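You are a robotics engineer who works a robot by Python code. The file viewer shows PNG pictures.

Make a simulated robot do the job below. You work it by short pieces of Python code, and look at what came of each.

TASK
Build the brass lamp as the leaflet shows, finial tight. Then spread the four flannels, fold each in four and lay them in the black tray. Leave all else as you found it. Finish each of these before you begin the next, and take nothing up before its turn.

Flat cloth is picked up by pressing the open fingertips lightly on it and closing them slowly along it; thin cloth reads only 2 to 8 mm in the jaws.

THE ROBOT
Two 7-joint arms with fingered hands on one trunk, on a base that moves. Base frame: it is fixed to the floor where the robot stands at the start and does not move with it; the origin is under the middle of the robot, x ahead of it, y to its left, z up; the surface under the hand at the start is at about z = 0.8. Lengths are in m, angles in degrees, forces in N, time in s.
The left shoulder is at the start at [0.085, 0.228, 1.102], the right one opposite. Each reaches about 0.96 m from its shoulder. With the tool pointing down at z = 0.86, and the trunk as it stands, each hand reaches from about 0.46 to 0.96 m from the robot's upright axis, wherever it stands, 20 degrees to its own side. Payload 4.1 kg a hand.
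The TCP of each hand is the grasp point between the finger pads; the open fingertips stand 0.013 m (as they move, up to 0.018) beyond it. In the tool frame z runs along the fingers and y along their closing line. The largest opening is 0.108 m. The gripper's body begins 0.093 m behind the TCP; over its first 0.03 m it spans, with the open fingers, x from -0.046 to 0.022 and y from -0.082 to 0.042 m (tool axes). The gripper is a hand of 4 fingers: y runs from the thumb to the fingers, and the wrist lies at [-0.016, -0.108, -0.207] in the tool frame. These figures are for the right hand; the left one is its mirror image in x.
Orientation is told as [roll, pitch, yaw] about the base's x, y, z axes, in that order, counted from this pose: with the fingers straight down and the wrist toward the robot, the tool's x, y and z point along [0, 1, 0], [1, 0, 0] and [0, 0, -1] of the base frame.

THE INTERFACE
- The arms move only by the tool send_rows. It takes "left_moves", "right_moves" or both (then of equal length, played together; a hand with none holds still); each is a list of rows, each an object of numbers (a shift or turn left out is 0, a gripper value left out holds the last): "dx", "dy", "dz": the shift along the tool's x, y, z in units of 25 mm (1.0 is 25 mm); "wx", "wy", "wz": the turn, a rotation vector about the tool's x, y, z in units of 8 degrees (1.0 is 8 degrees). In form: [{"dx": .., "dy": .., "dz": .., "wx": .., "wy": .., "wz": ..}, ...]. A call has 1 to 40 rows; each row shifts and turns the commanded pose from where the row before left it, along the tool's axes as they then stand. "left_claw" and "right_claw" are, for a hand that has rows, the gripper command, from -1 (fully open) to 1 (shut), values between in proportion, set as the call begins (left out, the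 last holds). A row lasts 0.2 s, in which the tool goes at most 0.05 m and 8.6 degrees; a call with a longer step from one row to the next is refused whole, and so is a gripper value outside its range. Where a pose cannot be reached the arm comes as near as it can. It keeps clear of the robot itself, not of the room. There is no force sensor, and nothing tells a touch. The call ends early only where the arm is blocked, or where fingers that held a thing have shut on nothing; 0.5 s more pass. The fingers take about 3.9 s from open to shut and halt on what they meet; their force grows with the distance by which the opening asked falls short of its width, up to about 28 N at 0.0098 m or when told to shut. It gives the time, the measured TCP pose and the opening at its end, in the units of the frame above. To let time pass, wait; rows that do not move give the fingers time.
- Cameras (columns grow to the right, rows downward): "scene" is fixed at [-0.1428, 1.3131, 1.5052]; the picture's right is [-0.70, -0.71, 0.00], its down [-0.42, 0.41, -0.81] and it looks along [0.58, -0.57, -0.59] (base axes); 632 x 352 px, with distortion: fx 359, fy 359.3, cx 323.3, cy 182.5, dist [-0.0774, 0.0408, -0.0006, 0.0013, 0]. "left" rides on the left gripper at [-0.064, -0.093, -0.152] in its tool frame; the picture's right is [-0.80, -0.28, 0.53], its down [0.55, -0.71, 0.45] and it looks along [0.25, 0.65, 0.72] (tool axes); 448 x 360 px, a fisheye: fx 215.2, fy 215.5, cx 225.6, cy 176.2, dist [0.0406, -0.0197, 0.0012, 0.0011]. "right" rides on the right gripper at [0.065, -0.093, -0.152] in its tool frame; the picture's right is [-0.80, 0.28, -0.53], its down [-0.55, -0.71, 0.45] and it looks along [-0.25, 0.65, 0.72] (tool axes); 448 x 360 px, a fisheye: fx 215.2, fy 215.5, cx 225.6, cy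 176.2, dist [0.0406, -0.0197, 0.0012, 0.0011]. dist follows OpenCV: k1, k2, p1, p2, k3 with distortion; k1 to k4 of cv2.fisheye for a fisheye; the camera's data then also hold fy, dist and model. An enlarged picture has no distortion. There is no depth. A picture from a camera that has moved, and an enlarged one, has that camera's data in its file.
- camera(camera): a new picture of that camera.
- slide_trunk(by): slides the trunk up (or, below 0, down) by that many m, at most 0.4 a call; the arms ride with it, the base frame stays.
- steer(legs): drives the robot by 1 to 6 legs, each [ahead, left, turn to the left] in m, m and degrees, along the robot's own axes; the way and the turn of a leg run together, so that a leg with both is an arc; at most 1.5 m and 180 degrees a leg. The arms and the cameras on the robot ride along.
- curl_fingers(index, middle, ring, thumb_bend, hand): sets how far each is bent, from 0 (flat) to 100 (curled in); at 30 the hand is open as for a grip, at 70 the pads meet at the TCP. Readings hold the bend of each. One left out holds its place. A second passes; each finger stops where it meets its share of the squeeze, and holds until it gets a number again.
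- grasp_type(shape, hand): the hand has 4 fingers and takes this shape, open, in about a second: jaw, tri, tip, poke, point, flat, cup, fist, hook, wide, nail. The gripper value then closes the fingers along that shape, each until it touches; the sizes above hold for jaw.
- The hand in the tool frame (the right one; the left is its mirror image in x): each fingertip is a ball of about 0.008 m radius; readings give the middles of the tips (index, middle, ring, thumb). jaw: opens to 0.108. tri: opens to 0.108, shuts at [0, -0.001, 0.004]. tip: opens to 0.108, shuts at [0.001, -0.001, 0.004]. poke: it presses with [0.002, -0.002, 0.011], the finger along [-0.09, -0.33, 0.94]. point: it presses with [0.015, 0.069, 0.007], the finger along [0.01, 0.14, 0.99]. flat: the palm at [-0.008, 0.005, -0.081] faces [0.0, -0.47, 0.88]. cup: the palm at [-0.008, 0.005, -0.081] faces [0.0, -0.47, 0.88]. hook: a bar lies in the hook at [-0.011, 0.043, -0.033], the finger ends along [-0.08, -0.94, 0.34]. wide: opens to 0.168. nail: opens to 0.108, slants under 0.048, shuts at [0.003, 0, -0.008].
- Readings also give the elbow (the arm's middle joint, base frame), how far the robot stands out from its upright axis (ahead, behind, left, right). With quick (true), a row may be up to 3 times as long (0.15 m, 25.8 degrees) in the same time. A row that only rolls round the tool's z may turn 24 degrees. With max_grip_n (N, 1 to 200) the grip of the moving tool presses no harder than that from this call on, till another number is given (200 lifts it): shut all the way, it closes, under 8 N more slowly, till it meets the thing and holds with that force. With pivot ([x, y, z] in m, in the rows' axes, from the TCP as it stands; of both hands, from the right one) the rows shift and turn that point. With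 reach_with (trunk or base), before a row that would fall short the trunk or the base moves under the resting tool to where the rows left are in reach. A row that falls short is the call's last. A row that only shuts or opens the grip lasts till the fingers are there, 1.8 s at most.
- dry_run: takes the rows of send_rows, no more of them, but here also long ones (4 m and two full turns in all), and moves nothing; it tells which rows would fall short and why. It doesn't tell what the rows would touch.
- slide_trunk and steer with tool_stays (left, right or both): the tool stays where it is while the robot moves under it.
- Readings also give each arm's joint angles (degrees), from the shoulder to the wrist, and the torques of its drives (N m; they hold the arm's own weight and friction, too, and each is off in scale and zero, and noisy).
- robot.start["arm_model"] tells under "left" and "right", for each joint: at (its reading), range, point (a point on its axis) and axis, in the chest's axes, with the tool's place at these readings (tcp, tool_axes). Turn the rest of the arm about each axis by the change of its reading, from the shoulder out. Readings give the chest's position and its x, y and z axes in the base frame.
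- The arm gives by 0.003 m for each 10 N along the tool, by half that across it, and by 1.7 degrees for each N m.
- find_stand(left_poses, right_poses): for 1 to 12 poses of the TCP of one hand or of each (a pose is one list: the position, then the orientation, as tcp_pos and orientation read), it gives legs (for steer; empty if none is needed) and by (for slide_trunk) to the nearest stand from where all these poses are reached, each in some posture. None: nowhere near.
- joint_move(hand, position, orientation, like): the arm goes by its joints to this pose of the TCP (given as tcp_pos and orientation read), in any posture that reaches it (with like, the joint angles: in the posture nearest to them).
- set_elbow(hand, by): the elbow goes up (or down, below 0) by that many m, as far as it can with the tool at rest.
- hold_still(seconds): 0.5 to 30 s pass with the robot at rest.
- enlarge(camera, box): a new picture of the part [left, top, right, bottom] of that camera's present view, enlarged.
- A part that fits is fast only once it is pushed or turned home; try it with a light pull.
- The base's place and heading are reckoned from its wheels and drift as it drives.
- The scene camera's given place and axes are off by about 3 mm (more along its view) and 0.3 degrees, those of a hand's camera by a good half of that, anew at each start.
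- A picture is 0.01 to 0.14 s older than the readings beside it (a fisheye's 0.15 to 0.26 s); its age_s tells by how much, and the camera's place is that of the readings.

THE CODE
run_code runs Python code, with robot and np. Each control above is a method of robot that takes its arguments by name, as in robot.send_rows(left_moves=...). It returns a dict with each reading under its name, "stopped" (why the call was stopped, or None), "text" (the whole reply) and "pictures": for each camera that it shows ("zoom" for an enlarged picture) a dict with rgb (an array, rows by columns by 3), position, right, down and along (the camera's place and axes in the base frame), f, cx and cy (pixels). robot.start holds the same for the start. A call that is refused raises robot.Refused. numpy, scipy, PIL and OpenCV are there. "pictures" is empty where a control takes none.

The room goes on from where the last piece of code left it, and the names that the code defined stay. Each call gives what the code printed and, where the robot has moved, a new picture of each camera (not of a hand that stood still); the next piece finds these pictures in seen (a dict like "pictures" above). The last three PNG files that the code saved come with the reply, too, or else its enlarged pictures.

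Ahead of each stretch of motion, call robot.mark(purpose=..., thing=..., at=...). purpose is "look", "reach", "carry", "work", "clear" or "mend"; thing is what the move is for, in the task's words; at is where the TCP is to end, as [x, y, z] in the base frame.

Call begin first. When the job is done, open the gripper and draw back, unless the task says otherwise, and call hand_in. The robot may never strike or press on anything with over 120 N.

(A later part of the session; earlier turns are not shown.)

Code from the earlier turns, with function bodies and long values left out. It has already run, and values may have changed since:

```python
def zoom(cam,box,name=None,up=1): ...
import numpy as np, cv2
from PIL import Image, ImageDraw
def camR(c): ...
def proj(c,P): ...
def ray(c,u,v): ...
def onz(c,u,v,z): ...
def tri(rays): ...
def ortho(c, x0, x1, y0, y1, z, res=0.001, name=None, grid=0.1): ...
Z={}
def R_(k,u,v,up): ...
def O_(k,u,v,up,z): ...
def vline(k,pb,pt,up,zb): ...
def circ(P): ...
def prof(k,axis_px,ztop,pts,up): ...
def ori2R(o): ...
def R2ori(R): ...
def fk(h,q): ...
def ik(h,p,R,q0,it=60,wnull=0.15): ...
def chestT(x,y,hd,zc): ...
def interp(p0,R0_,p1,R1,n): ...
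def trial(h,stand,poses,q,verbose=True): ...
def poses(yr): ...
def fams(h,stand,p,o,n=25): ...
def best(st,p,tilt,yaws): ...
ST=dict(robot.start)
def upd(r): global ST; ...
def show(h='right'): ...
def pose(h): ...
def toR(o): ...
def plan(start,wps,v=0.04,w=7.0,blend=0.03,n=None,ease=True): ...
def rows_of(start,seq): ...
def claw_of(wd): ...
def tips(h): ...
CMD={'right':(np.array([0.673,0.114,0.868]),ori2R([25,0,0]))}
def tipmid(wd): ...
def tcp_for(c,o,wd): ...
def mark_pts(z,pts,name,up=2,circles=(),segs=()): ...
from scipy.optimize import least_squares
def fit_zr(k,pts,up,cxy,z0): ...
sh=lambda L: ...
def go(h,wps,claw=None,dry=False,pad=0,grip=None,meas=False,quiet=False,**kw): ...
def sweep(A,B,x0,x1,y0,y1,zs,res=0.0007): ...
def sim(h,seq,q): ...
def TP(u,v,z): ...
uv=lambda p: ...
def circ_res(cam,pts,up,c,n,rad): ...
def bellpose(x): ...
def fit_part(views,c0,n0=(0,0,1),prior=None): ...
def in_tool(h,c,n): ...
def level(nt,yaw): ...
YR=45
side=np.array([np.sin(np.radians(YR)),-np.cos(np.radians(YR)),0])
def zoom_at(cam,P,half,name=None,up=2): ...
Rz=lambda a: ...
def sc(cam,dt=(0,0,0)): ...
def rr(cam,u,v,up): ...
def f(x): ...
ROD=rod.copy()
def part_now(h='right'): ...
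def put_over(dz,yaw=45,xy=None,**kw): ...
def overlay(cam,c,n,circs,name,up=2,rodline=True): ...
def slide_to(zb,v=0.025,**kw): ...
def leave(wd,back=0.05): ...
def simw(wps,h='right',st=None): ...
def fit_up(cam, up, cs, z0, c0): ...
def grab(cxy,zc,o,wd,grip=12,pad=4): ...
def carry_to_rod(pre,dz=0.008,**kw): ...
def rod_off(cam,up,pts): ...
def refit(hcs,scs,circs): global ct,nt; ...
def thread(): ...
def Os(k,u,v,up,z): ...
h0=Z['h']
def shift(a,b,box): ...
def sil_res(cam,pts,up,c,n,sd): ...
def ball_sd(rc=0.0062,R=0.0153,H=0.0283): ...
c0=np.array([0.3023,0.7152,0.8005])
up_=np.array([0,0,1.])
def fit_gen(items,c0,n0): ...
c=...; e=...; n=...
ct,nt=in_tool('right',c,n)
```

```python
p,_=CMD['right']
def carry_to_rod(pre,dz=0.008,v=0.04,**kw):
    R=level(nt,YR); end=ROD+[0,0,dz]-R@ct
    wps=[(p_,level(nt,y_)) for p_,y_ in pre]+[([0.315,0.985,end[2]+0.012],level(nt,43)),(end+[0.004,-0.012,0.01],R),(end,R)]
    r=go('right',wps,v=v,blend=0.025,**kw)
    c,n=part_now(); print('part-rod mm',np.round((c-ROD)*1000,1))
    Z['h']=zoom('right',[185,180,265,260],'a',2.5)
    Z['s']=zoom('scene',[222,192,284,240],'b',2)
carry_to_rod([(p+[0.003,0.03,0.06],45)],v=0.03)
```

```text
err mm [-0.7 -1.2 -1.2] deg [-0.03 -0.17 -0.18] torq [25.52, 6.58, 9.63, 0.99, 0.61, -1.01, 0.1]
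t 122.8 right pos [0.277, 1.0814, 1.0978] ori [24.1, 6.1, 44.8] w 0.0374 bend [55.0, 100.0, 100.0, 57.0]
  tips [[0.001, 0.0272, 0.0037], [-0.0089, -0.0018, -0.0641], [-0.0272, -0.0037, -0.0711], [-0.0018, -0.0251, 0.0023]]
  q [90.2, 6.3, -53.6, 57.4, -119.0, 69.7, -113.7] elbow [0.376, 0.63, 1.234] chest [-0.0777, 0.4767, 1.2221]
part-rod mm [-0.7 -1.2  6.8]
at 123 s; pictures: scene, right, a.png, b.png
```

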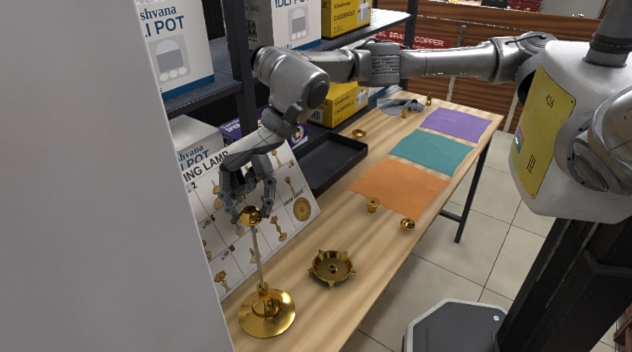

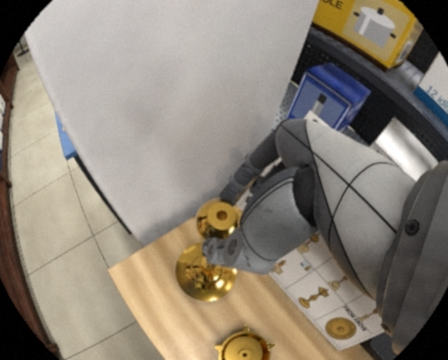

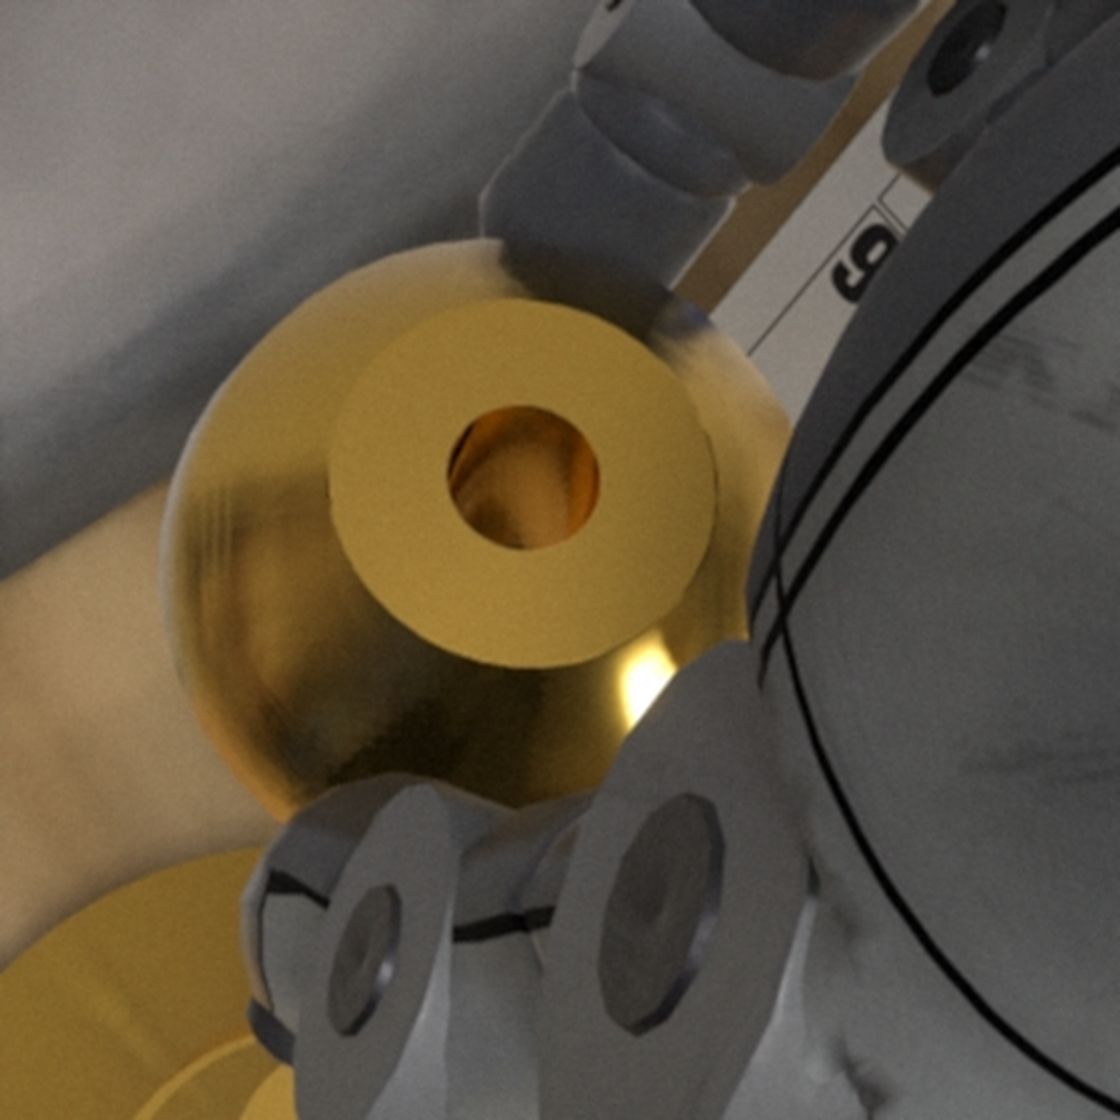

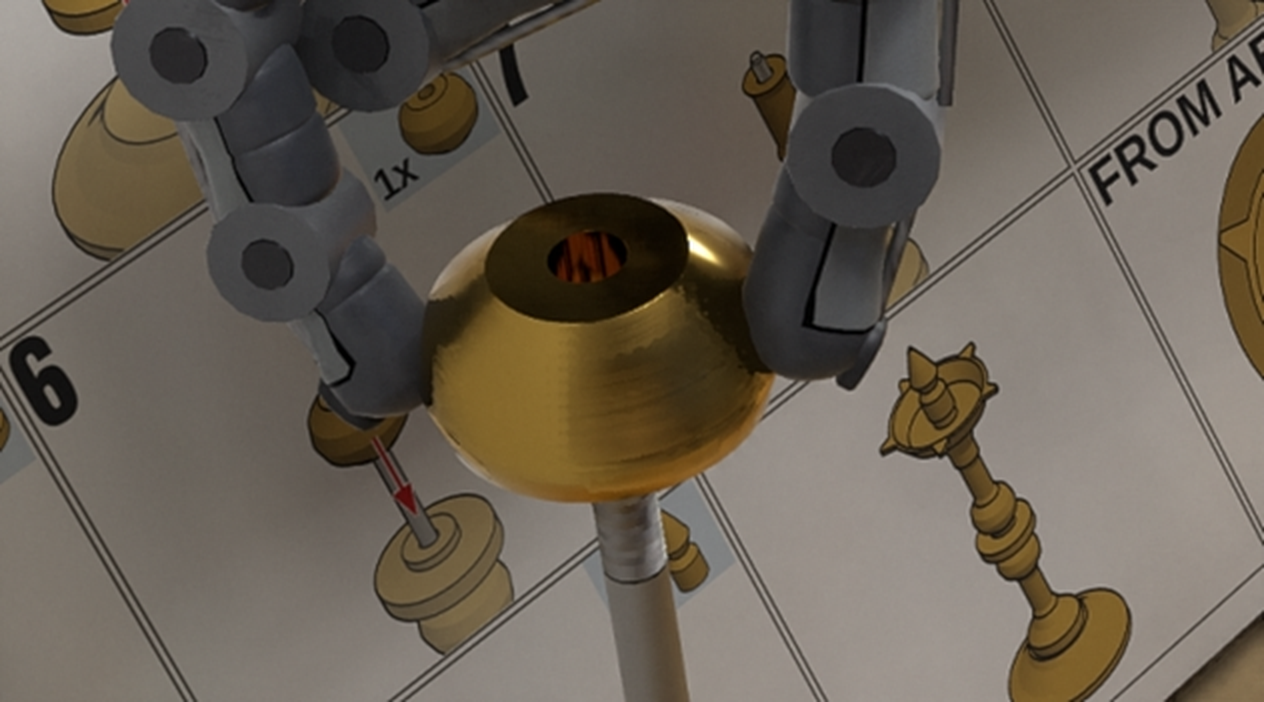

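```python
def refit(hcs,scs,circs):
    global ct,nt
    c0,n0=part_now()
    c,n,e=fit_gen([(Z['h'],2.5,hcs),(sc(Z['s']),2,scs)],c0,n0)
    print('res mm %.2f'%(e*1000),'part-rod mm',((c-ROD)*1000).round(1),'axis',n.round(3)); ct,nt=in_tool('right',c,n); print(ct,nt)
BALL=[(0.0283,0.012),(0.0283,0.0047),(0.01415,0.0215)]
refit([(0.0283,0.012,[(329,475),(515,298),(719,495),(535,668),(385,615),(660,350),(380,355)]),(0.0283,0.0047,[(446,475),(522,404),(601,478),(525,550)]),(None,ball_sd(),[(159,580),(215,385),(340,280),(480,238),(750,358),(788,415),(200,725),(280,820)])],
      [(0.0283,0.012,[(485,270),(600,193),(689,246),(575,322),(530,210),(660,293)]),(0.0283,0.0047,[(547,260),(590,230),(627,254),(585,283)]),(None,ball_sd(),[(445,430),(500,483),(585,503),(690,478),(760,415),(440,280),(740,235)])],BALL)
print('rod off scene',rod_off(sc(Z['s']),2,[(637,570),(657,695)]))
```

```text
res mm 0.61 part-rod mm [-0.8  0.2  5.5] axis [-0.006 -0.01   1.   ]
[-0.0055  0.0012  0.016 ] [ 0.4032 -0.1175 -0.9075]
rod off scene [0.5, 0.5]
at 123 s; pictures: none, as the robot has not moved
```

```python
ROD[:2]+=0.0003*np.array([-0.49,-0.87])
ok=thread()
c,n=part_now(); Z['s']=zoom('scene',[222,195,284,243]); overlay(sc(Z['s']),c,n,BALL,'a')
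```

```text
err mm [-1.4 -0.8 -1.1] deg [ 0.04 -0.18  0.11] torq [24.74, 6.87, 9.75, 0.91, 0.67, -0.91, 0.1]
part-rod mm [-0.6  0.4  2.1] axis [-0.    -0.001  1.   ] w 0.0373
err mm [-1.2 -0.9 -1.4] deg [-0.04 -0.18 -0.08] torq [25.56, 5.66, 9.94, 0.65, 0.67, -0.9, 0.06]
part-rod mm [ 0.2 -0.1 -7.2] axis [-0.     0.001  1.   ] w 0.0363
entered -0.2
at 125 s; pictures: scene, right, a.png
```

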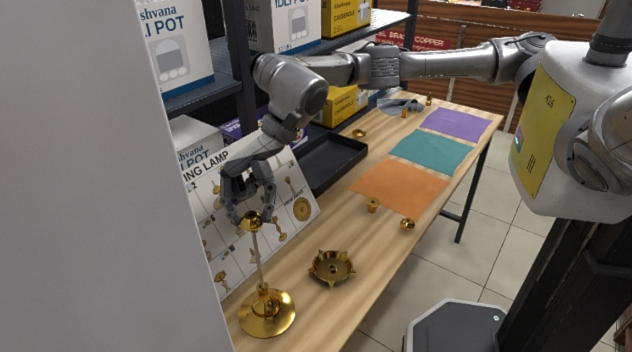

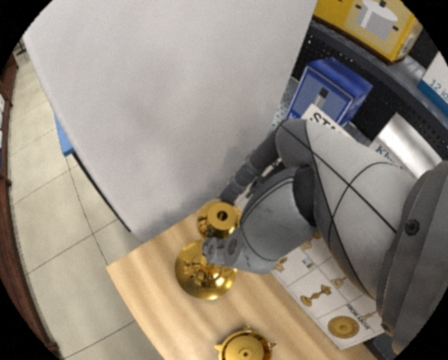

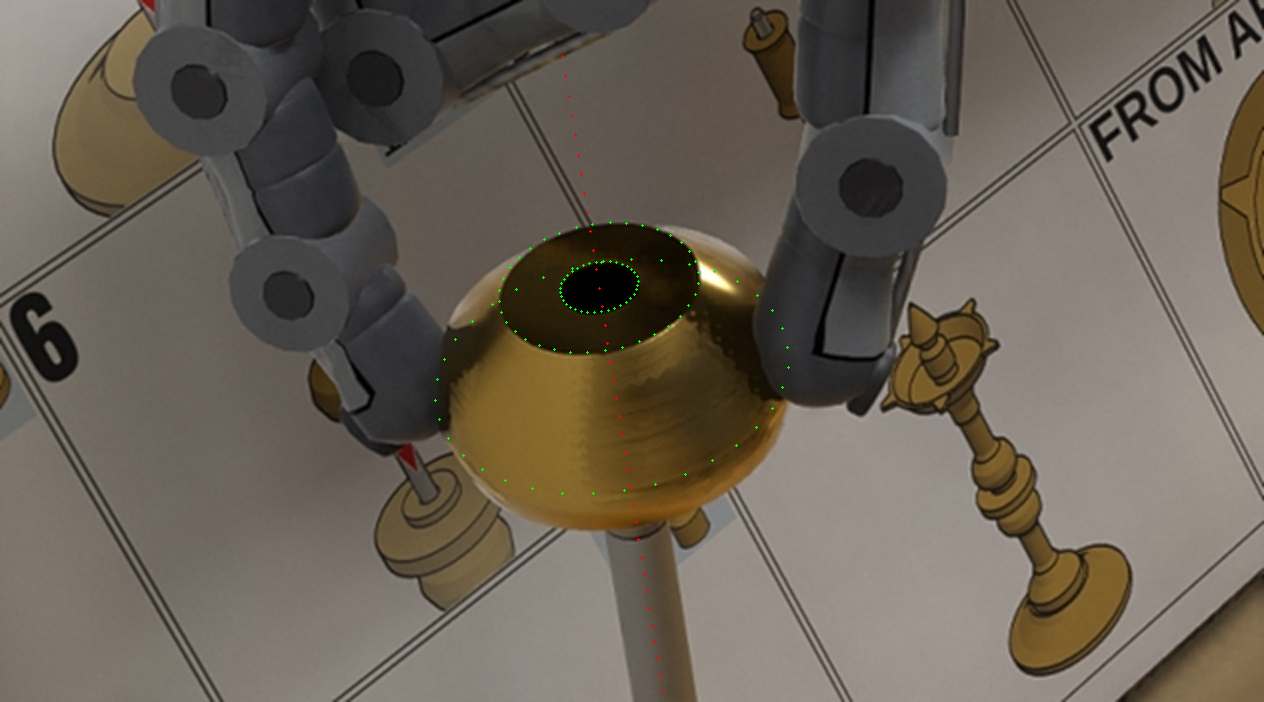

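```python
slide_to(0.985,v=0.028); slide_to(0.8988,v=0.025)
leave(0.066)
Z['s']=zoom('scene',[220,235,320,320],'a',2)
p,R=CMD['right']; w1=p-R[:,2]*0.035+side*0.035
DISC=np.array([0.6948,0.3227]); o=[25,0,-12]; T=tcp_for([*DISC,0.8115],o,0.057)
robot.mark(purpose='reach',thing='disc (step 5)',at=list(T))
wps=[(w1,None),([0.35,0.92,0.99],[25,0,38]),([0.45,0.74,1.0],[25,0,24]),([0.60,0.50,0.97],[25,0,2]),(T+[-0.005,0.012,0.065],o),(T+[0,0,0.028],o)]
r=go('right',wps,claw=claw_of(0.078),v=0.04,blend=0.025)
Z['h']=zoom('right',[165,170,285,290],'b',2)
```

```text
err mm [-1.1 -0.6 -1.6] deg [-0.04 -0.18 -0.08] torq [24.57, 5.06, 9.91, 1.48, 0.78, -0.93, 0.07]
part-rod mm [  0.1   0.4 -90.7] z 0.9847 w 0.0363
err mm [-0.8 -0.5 -1.7] deg [-0.04 -0.18 -0.08] torq [24.95, 2.52, 9.68, 2.47, 0.7, -0.82, 0.09]
part-rod mm [   0.3    0.1 -176.7] z 0.8987 w 0.0363
err mm [-1.1 -1.  -1.1] deg [-0.04 -0.18 -0.08] torq [23.5, 2.77, 8.46, 1.72, 0.61, -0.62, 0.0]
err mm [-0.8 -1.4  0.1] deg [ 0.06 -0.22  0.1 ] torq [10.83, 17.88, 9.48, -2.01, 0.25, -0.16, -0.03]
t 135.4 right pos [0.694, 0.3214, 0.8442] ori [25.1, -0.2, -11.9] w 0.0806 bend [41.0, 93.0, 95.0, 40.0]
  tips [[-0.0006, 0.0469, 0.0051], [-0.0095, -0.0039, -0.051], [-0.0275, -0.0074, -0.0601], [-0.0054, -0.0472, 0.0029]]
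  q [24.3, 93.7, -54.4, 96.7, -136.5, 26.2, -76.0] elbow [0.394, 0.05, 1.238] chest [-0.0773, 0.4729, 1.2201]
at 135 s; pictures: scene, right, a.png, b.png
```

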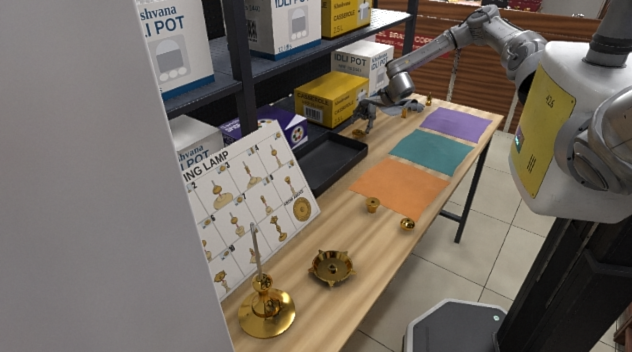

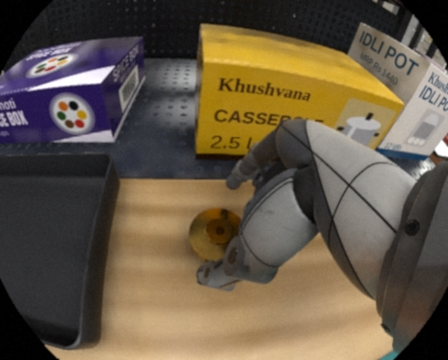

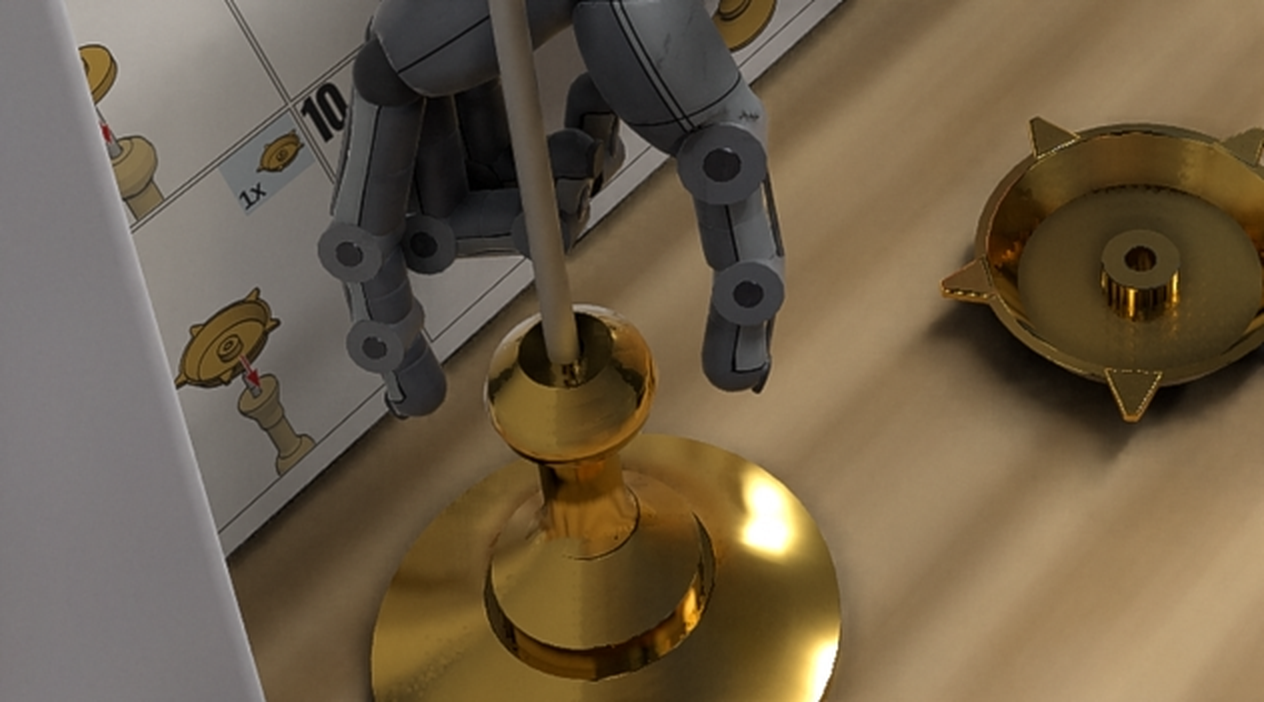

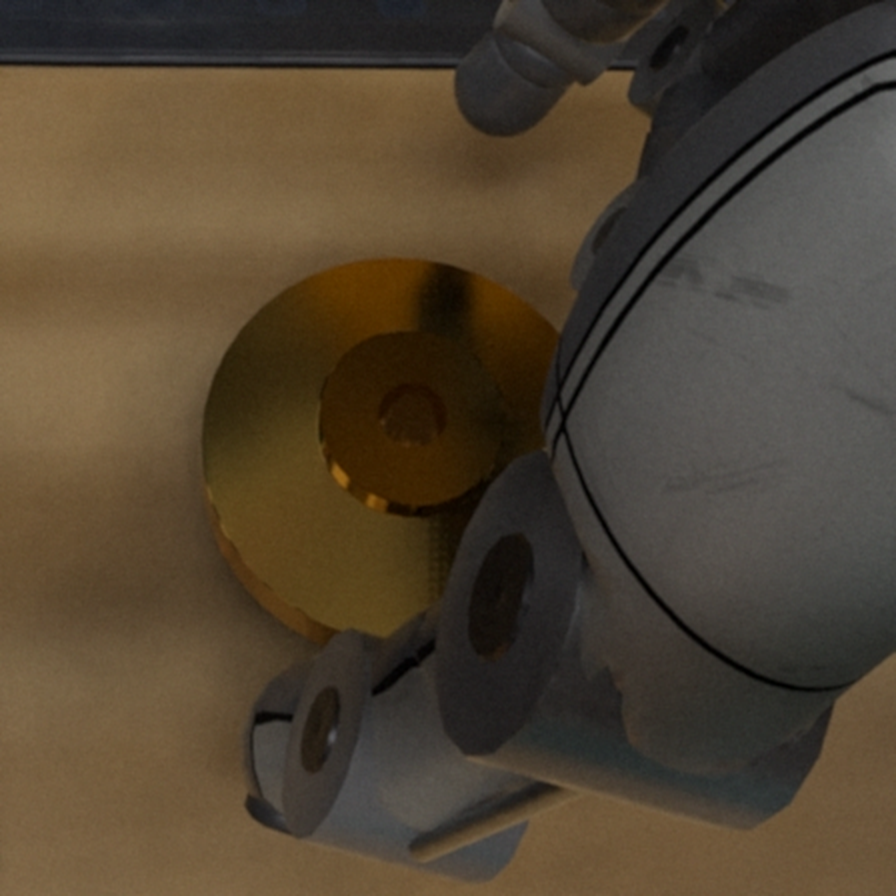

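```python
b=O_('h',412,415,2,0.8225); cc=circ([O_('h',u,v,2,0.8158) for u,v in [(202,445),(250,317),(390,258),(500,284),(555,327),(235,553),(330,627)]]); print(b,cc)
b=np.r_[cc[0],0]
T=tcp_for([b[0],b[1],0.8110],o,0.057); p,_=pose('right')
r=go('right',[(CMD['right'][0]+T-p,None)],v=0.014,claw=claw_of(0.07),quiet=True); print(tips('right')[[0,3]])
r=go('right',[(CMD['right'][0],None)],claw=1,grip=12,pad=4,quiet=True); print('w',ST['right_width'],tips('right')[[0,3]])
Z['h']=zoom('right',[165,160,285,280],'a',2)
Z['s']=zoom('scene',[342,120,378,142],'b',2)
```

```text
[0.6936 0.3214 0.8225] (array([0.694 , 0.3212]), np.float64(0.029468403371939393), np.float64(0.00016887311546073813))
err mm [-0.9 -1.3  0.1] deg [ 0.06 -0.22  0.1 ] torq [10.64, 17.69, 8.68, -1.88, 0.12, -0.09, -0.06]
[[0.7351 0.315  0.811 ]
 [0.652  0.3281 0.8113]]
err mm [-0.8 -1.2 -0.4] deg [ 0.06 -0.22  0.1 ] torq [10.7, 19.07, 9.52, -2.09, 0.11, -0.26, 0.01]
w 0.0512 [[0.7273 0.3157 0.8111]
 [0.6608 0.3267 0.812 ]]
at 140 s; pictures: scene, right, a.png, b.png
```

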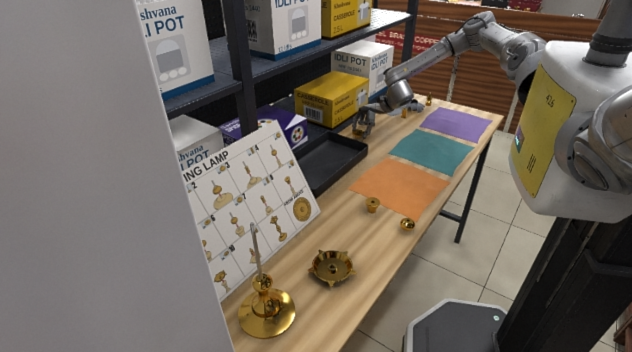

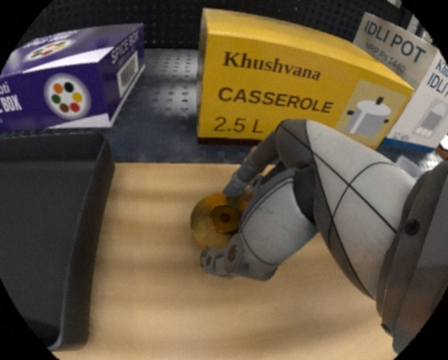

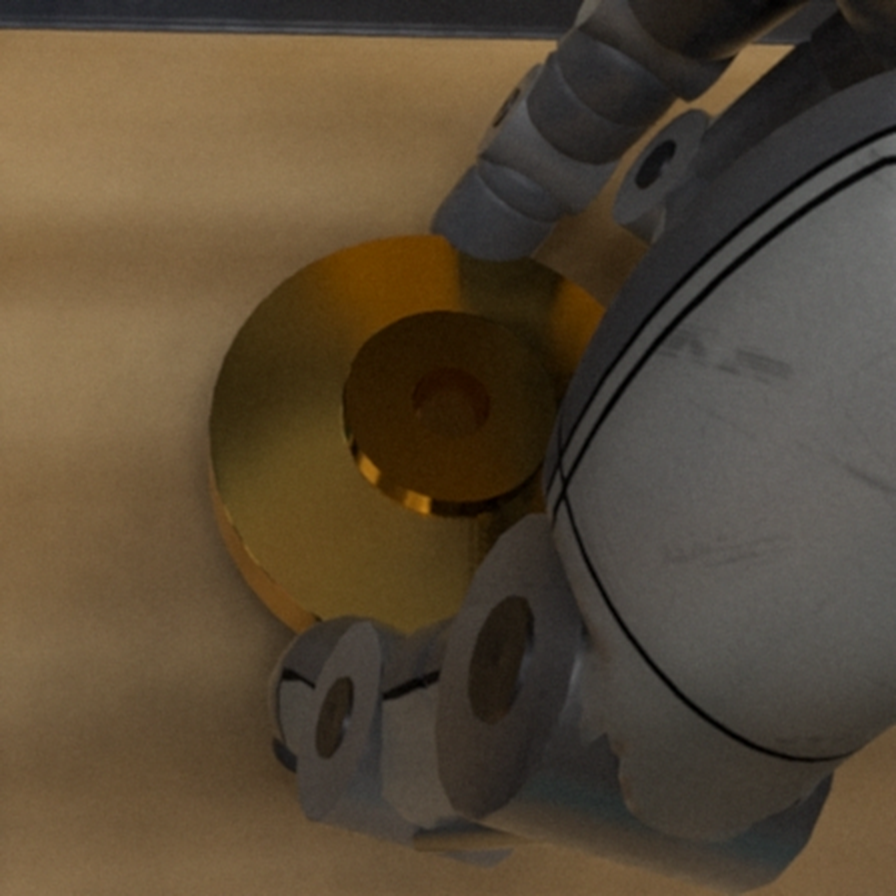

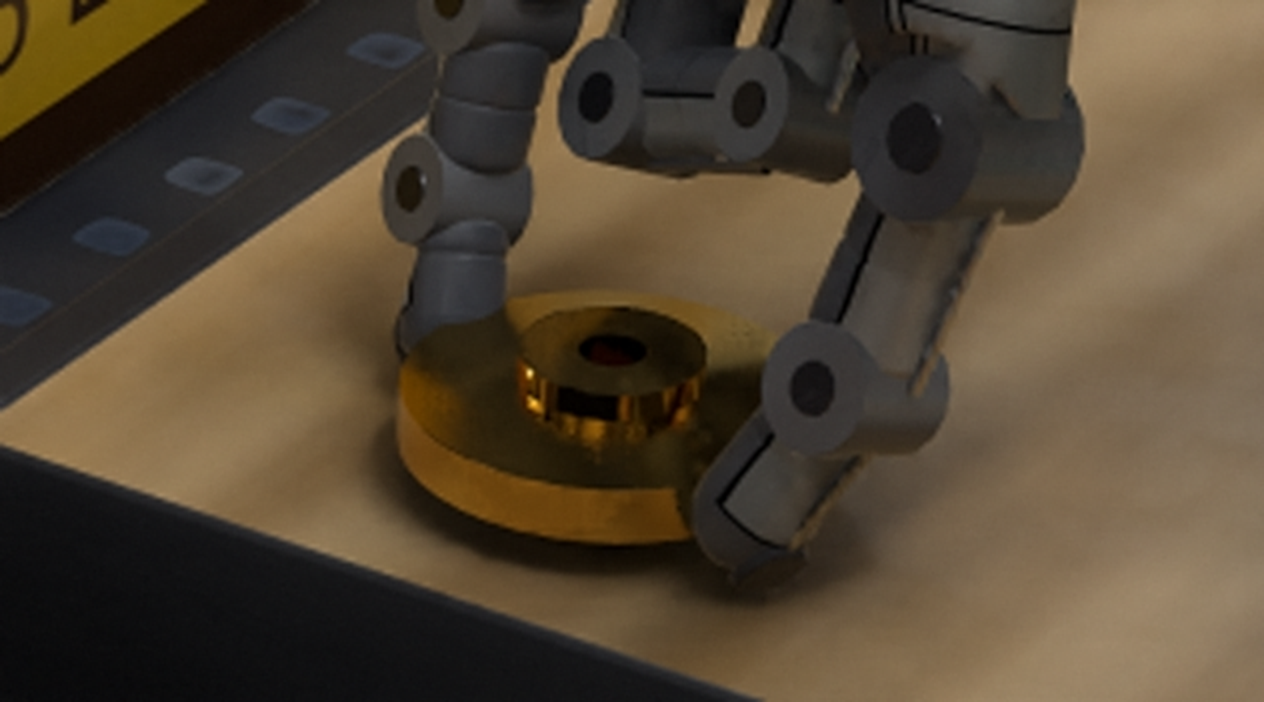

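```python
c=O_('h',451,402,2,0.8225)-[0,0,0.022]; ct,nt=in_tool('right',c,np.array([0,0,1.])); print(ct,nt)
robot.mark(purpose='carry',thing='disc (step 5)',at=[0.276,1.082,0.94])
r=go('right',[(CMD['right'][0]+[-0.003,0.0,0.028],None)],v=0.012)
Z['h']=zoom('right',[165,160,285,280],'a',2)
```

```text
[-0.008  -0.0017  0.0125] [ 0.4242  0.0035 -0.9056]
err mm [-0.9 -1.3  0.3] deg [ 0.06 -0.22  0.1 ] torq [11.41, 19.58, 10.29, -2.25, 0.22, -0.33, 0.04]
t 141.1 right pos [0.691, 0.3214, 0.8439] ori [25.1, -0.2, -11.9] w 0.0512 bend [51.0, 100.0, 100.0, 50.0]
  tips [[-0.0007, 0.0337, 0.0043], [-0.0093, -0.0027, -0.0629], [-0.0276, -0.0043, -0.0707], [-0.0029, -0.0337, 0.0021]]
  q [25.0, 94.0, -55.5, 97.5, -137.9, 26.4, -74.2] elbow [0.394, 0.051, 1.241] chest [-0.0769, 0.4727, 1.221]
at 141 s; pictures: scene, right, a.png
```

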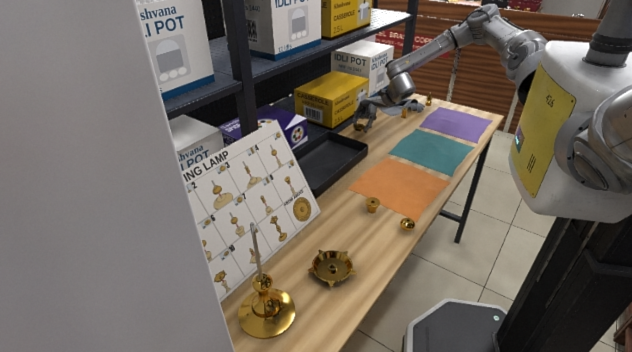

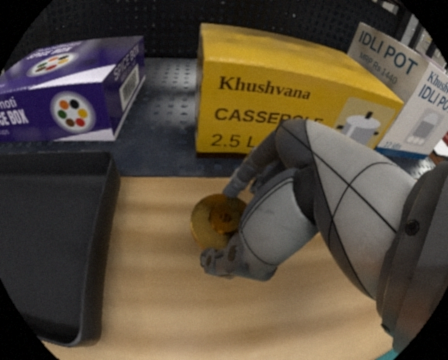

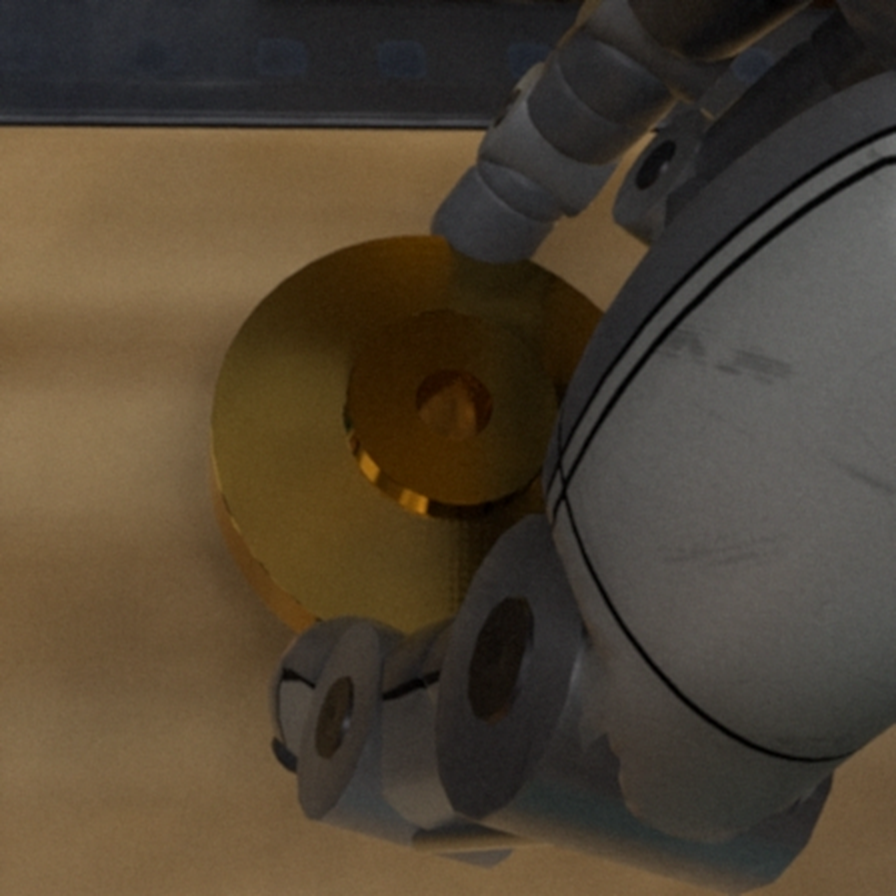

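```python
p,_=CMD['right']
carry_to_rod([(p+[-0.02,0.02,0.07],-10),([0.58,0.52,1.04],4),([0.45,0.76,1.10],24)],v=0.035)
```

```text
err mm [-2.  -1.2 -1. ] deg [ 0.14  0.14 -0.1 ] torq [24.76, 5.98, 10.67, -0.09, 0.5, -0.99, 0.02]
t 148.1 right pos [0.2739, 1.0829, 1.0972] ori [25.3, -0.2, 44.9] w 0.0515 bend [51.0, 100.0, 100.0, 49.0]
  tips [[-0.0006, 0.0321, 0.004], [-0.0093, -0.0027, -0.0629], [-0.0276, -0.0043, -0.0707], [-0.003, -0.0339, 0.0032]]
  q [90.5, 8.8, -56.9, 64.0, -122.7, 65.8, -107.8] elbow [0.387, 0.62, 1.233] chest [-0.0779, 0.4768, 1.2165]
part-rod mm [-2.  -1.2  7. ]
at 148 s; pictures: scene, right, a.png, b.png
```

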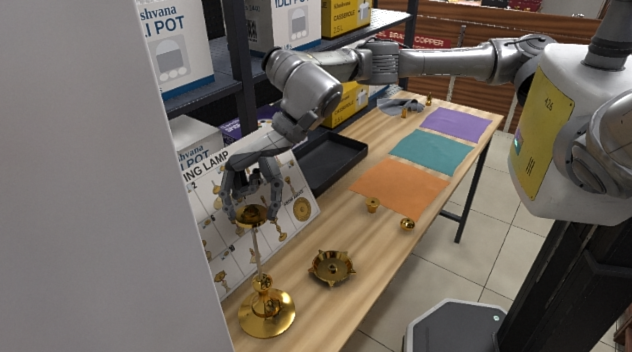

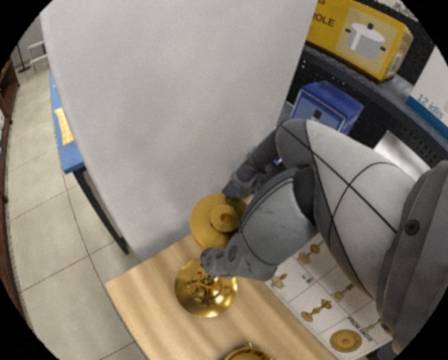

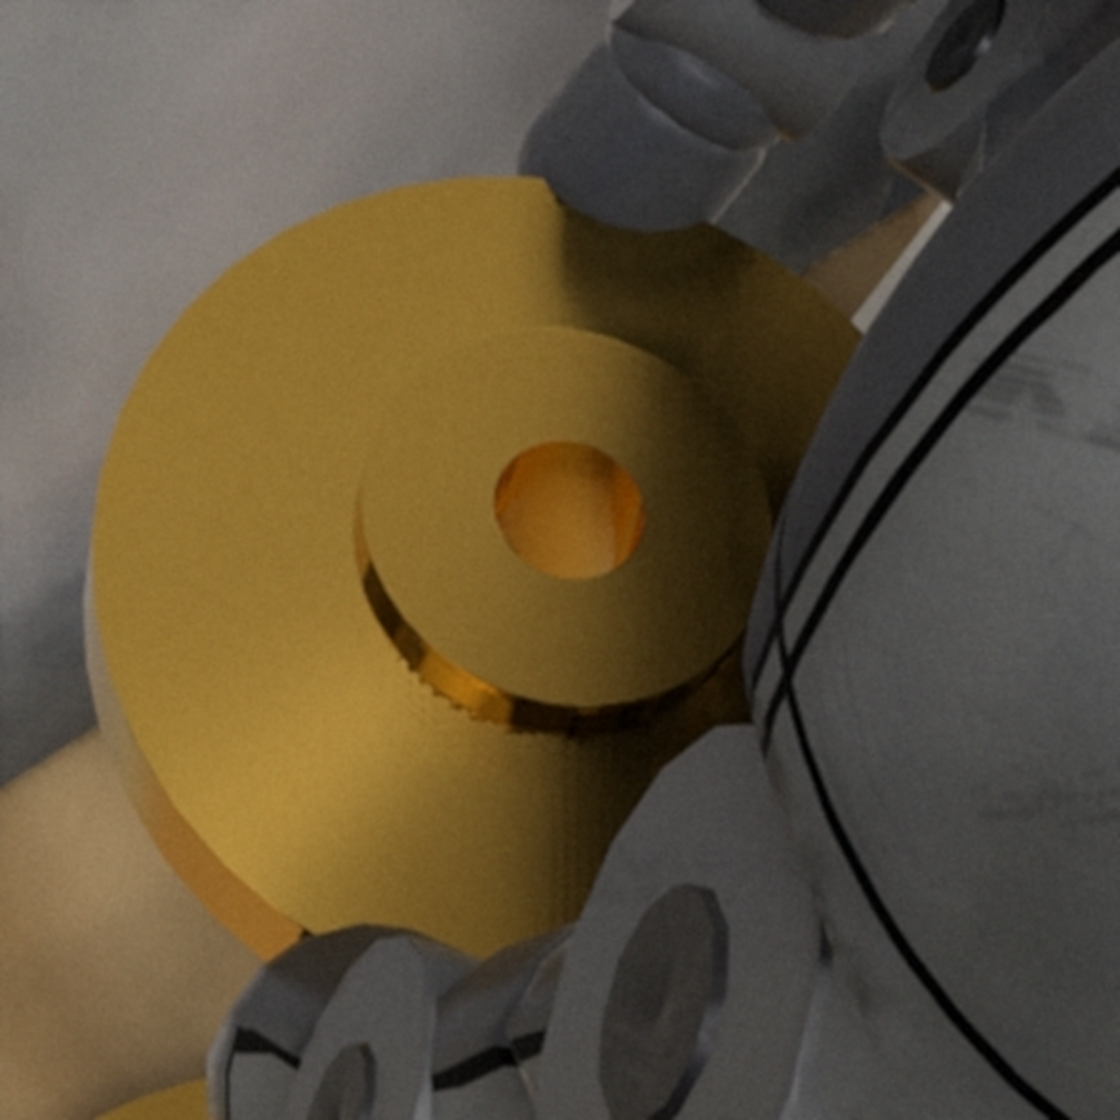

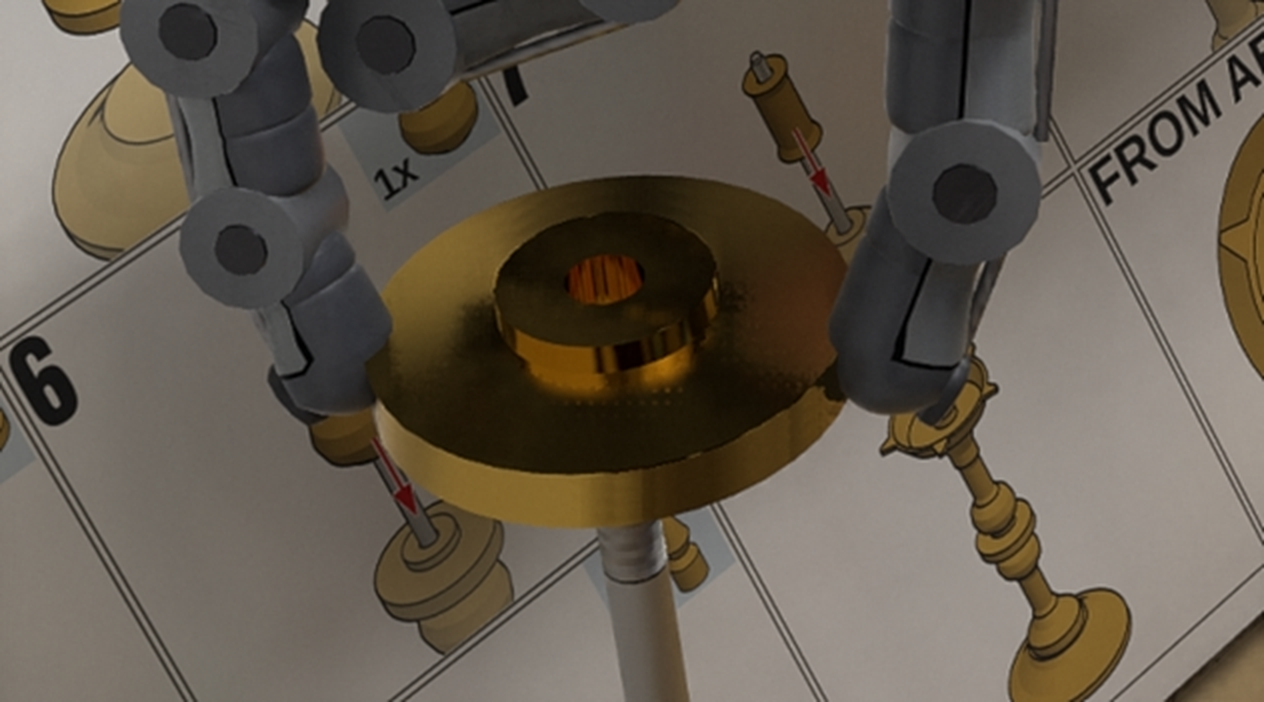

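```python
DISCM=[(0.021,0.01307),(0.021,0.0047),(0.0146,0.0288),(0.0064,0.0288)]
refit([(0.021,0.01307,[(360,505),(550,325),(772,520),(585,707),(430,645),(680,365)]),(0.021,0.0047,[(494,505),(567,441),(645,513),(573,579)]),(0.0146,0.0288,[(92,550),(160,340),(300,222),(490,176),(760,247),(858,330),(170,800),(300,928)]),(0.0064,0.0288,[(95,715),(160,855),(262,960)])],
      [(0.021,0.01307,[(495,292),(620,212),(717,265),(595,346),(545,228),(680,318)]),(0.021,0.0047,[(564,282),(607,254),(644,276),(601,305)]),(0.0146,0.0288,[(430,240),(640,176),(790,208),(420,437),(580,473),(760,425)]),(0.0064,0.0288,[(425,490),(590,527),(770,472)])],DISCM)
print('rod off scene',rod_off(sc(Z['s']),2,[(637,570),(657,695)]))
ok=thread()
c,n=part_now(); Z['s']=zoom('scene',[222,195,284,243]); overlay(sc(Z['s']),c,n,DISCM,'a')
```

```text
res mm 0.61 part-rod mm [-2.3 -0.3  9.3] axis [ 0.019 -0.036  0.999]
[-0.0063 -0.0012  0.0108] [ 0.3914 -0.0084 -0.9202]
rod off scene [0.2, 0.2]
err mm [-2.  -1.2 -0.2] deg [ 0.17  0.05 -0.1 ] torq [24.54, 6.91, 10.45, 0.57, 0.34, -1.0, 0.06]
part-rod mm [ 0.  -0.   2.7] axis [-0.002 -0.     1.   ] w 0.0515
err mm [-2.3 -0.6 -0.2] deg [ 0.19 -0.03 -0.1 ] torq [24.77, 6.57, 10.52, 0.42, 0.43, -0.9, 0.05]
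part-rod mm [-0.3  0.7 -7. ] axis [-0.002 -0.     1.   ] w 0.0515
entered 0.0
at 150 s; pictures: scene, right, a.png
```

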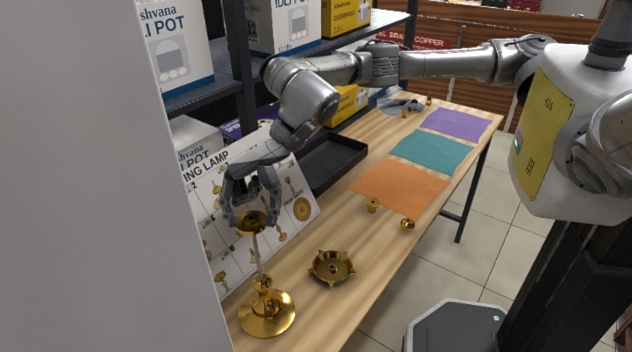

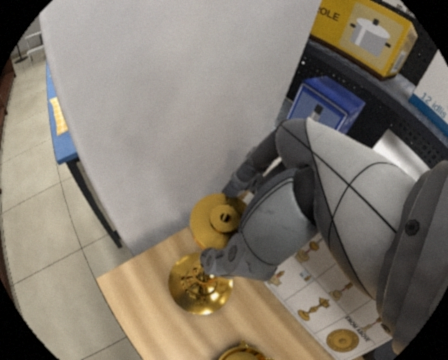

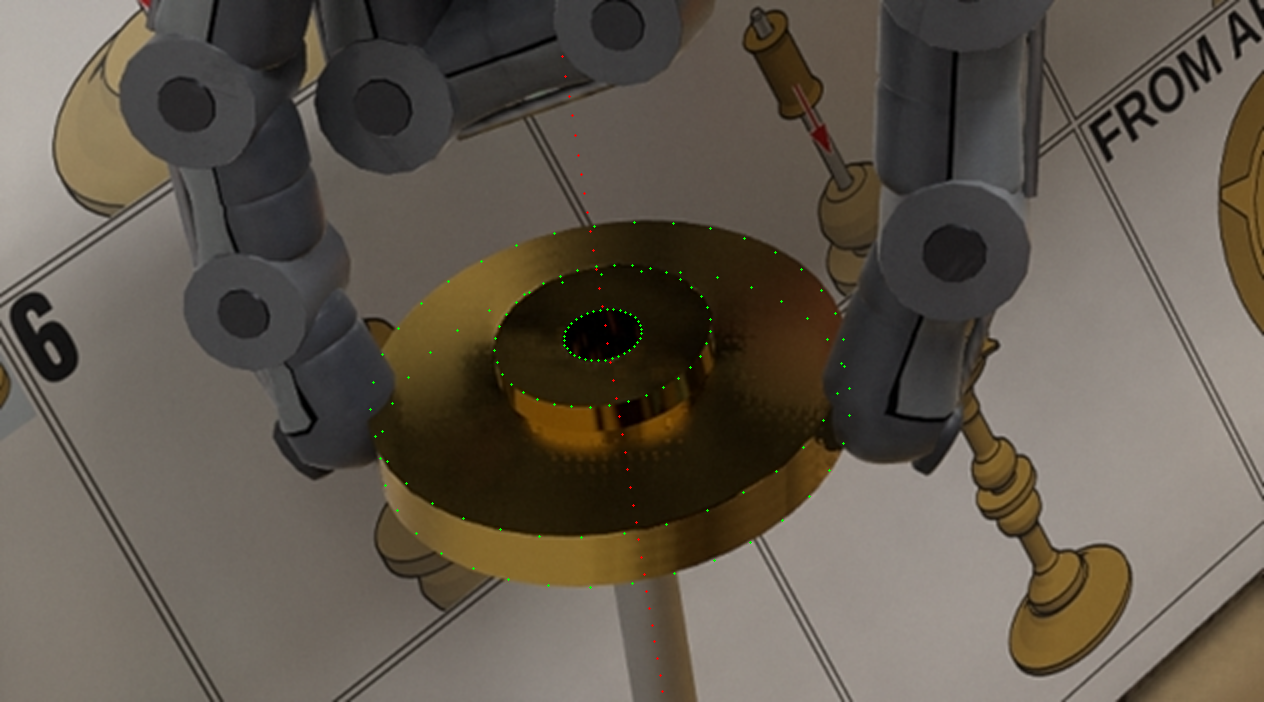

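```python
slide_to(1.0,v=0.025); slide_to(0.9268,v=0.025)
leave(0.078)
Z['s']=zoom('scene',[220,230,320,315],'a',2)
Image.fromarray(Z['ball1']['rgb']).save('b.png')
p,R=CMD['right']; w1=p-R[:,2]*0.03+side*0.04
for yw in (10,25,40):
    o=[25,0,yw]; T=tcp_for([0.2265,0.623,0.812],o,0.043)
    wps=[(w1,None),([0.31,0.90,0.98],[25,0,42]),(T+[0.01,0.04,0.08],o),(T+[0,0,0.04],o)]
    simw(wps+[(T,o)]); go('right',wps+[(T,o)],dry=True)
```

```text
err mm [-2.4 -1.3 -0.6] deg [ 0.05 -0.03 -0.1 ] torq [25.19, 4.95, 10.55, 0.77, 0.42, -0.76, 0.07]
part-rod mm [ -0.1  -0.8 -75.9] z 0.9996 w 0.0515
err mm [-1.7 -0.8 -0.9] deg [ 0.12  0.04 -0.1 ] torq [25.21, 3.86, 10.03, 1.82, 0.39, -0.79, 0.08]
part-rod mm [   0.7    0.5 -149. ] z 0.9265 w 0.0515
err mm [-2.  -1.3 -0.2] deg [ 0.05 -0.03 -0.1 ] torq [23.22, 3.42, 9.44, 0.97, 0.41, -0.58, 0.04]
worst (1, 12, array([  75.,   28.,  -93.,  143., -151.,  110.,  -21.])) end [  75.   20. -113.  139. -160.  108.   -5.] e0.000 el [0.44 0.52 1.13] wr [0.14 0.5  1.  ]
16 rows: every row is in reach
right fingertips at the last pose, as now bent (base frame): [[0.27, 0.631, 0.812], [0.226, 0.591, 0.859], [0.227, 0.571, 0.86], [0.179, 0.61, 0.811]]
worst (1, 12, array([  69.,   38.,  -89.,  143., -158.,   97.,  -41.])) end [  80.   25. -119.  143. -163.   97.  -13.] e0.041 el [0.46 0.51 1.17] wr [0.17 0.48 1.  ]
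16 rows: right hand would fall short: row 13, 14 (row 13: joint 4 at its end (1 is at the shoulder); short by 0.02 m and 1.0 degrees; another posture of the arm reaches the last pose; with reach_with the robot looks for a place from which the rows are in reach)
right fingertips at the last pose, as now bent (base frame): [[0.266, 0.642, 0.812], [0.234, 0.592, 0.859], [0.24, 0.573, 0.86], [0.184, 0.598, 0.811]]
worst (1, 12, array([  63.,   47.,  -82.,  143., -157.,   80.,  -62.])) end [  38.   51.  -75.  143. -163.   75.  -77.] e0.051 el [0.45 0.24 1.03] wr [0.21 0.47 1.  ]
16 rows: right hand would fall short: row 13, 14 (row 13: joint 4 at its end (1 is at the shoulder); short by 0.019 m and 0.0 degrees; another posture of the arm reaches the last pose; with reach_with the robot looks for a place from which the rows are in reach)
right fingertips at the last pose, as now bent (base frame): [[0.259, 0.652, 0.812], [0.241, 0.596, 0.859], [0.252, 0.578, 0.86], [0.191, 0.589, 0.811]]
at 154 s; pictures: scene, right, a.png, b.png
```

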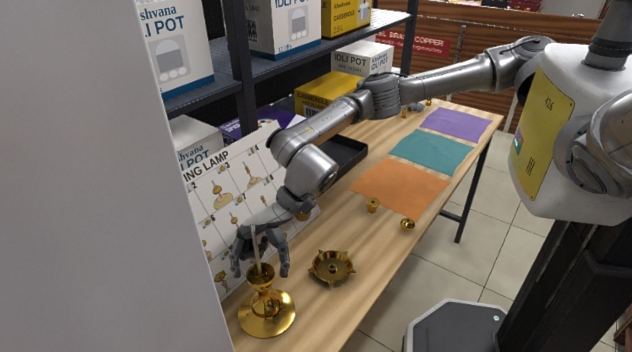

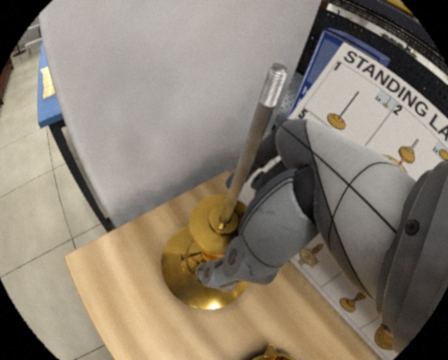

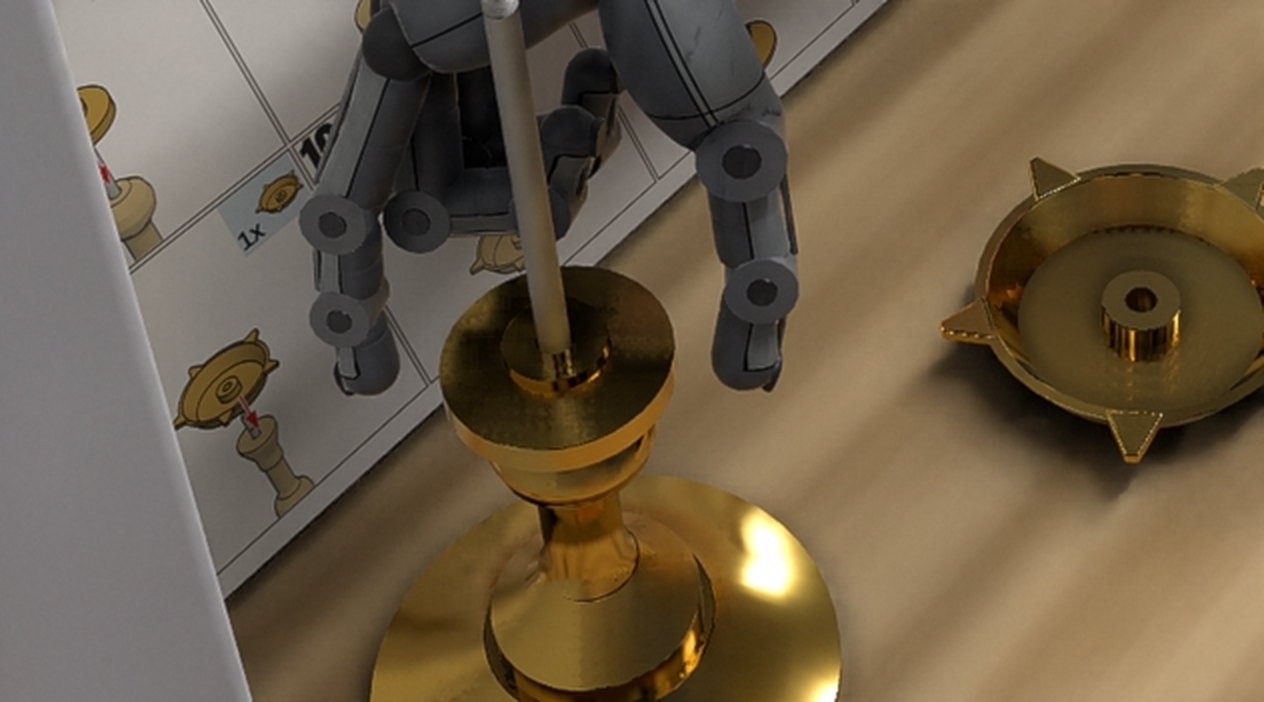

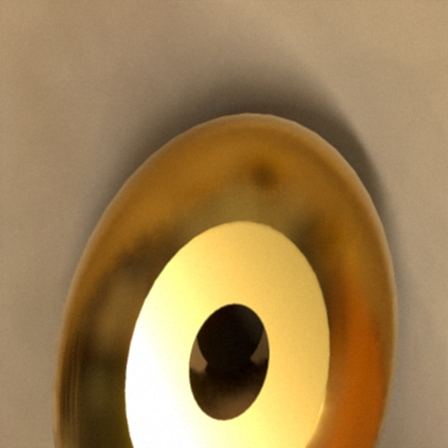

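```python
b=O_('ball1',229,362,1,0.8288); print(b)
o=[25,0,10]; T=tcp_for([b[0],b[1],0.8115],o,0.043)
robot.mark(purpose='reach',thing='second ball (step 6)',at=list(T))
wps=[(w1,None),([0.31,0.90,0.97],[25,0,38]),([0.27,0.72,0.90],[25,0,18]),(T+[0.002,0.008,0.045],o),(T+[0,0,0.028],o)]
go('right',wps+[(T,o),(T+[0.005,0.01,0.035],o),([0.27,0.75,0.93],[25,0,22]),([0.31,0.98,1.1],[25,0,43])],dry=True)
r=go('right',wps,claw=claw_of(0.066),v=0.035,blend=0.025)
Z['h']=zoom('right',[165,170,285,290],'a',2)
```

```text
[0.2283 0.623  0.8288]
27 rows: every row is in reach
right fingertips at the last pose, as now bent (base frame): [[0.341, 1.011, 1.096], [0.326, 0.954, 1.143], [0.337, 0.937, 1.144], [0.276, 0.944, 1.095]]
err mm [-1.7 -1.2 -0.3] deg [0.  0.  0.1] torq [14.87, 2.37, 5.57, 2.39, 0.35, 0.83, -0.01]
t 158.7 right pos [0.2267, 0.6213, 0.8434] ori [25.0, 0.0, 10.1] w 0.0662 bend [45.0, 93.0, 95.0, 45.0]
  tips [[0.0002, 0.0399, 0.0041], [-0.0086, -0.0051, -0.0499], [-0.0271, -0.0079, -0.0603], [-0.0037, -0.0408, 0.0028]]
  q [81.1, 18.7, -112.8, 143.5, -154.3, 110.0, 0.5] elbow [0.44, 0.549, 1.16] chest [-0.0782, 0.4753, 1.2158]
at 159 s; pictures: scene, right, a.png
```

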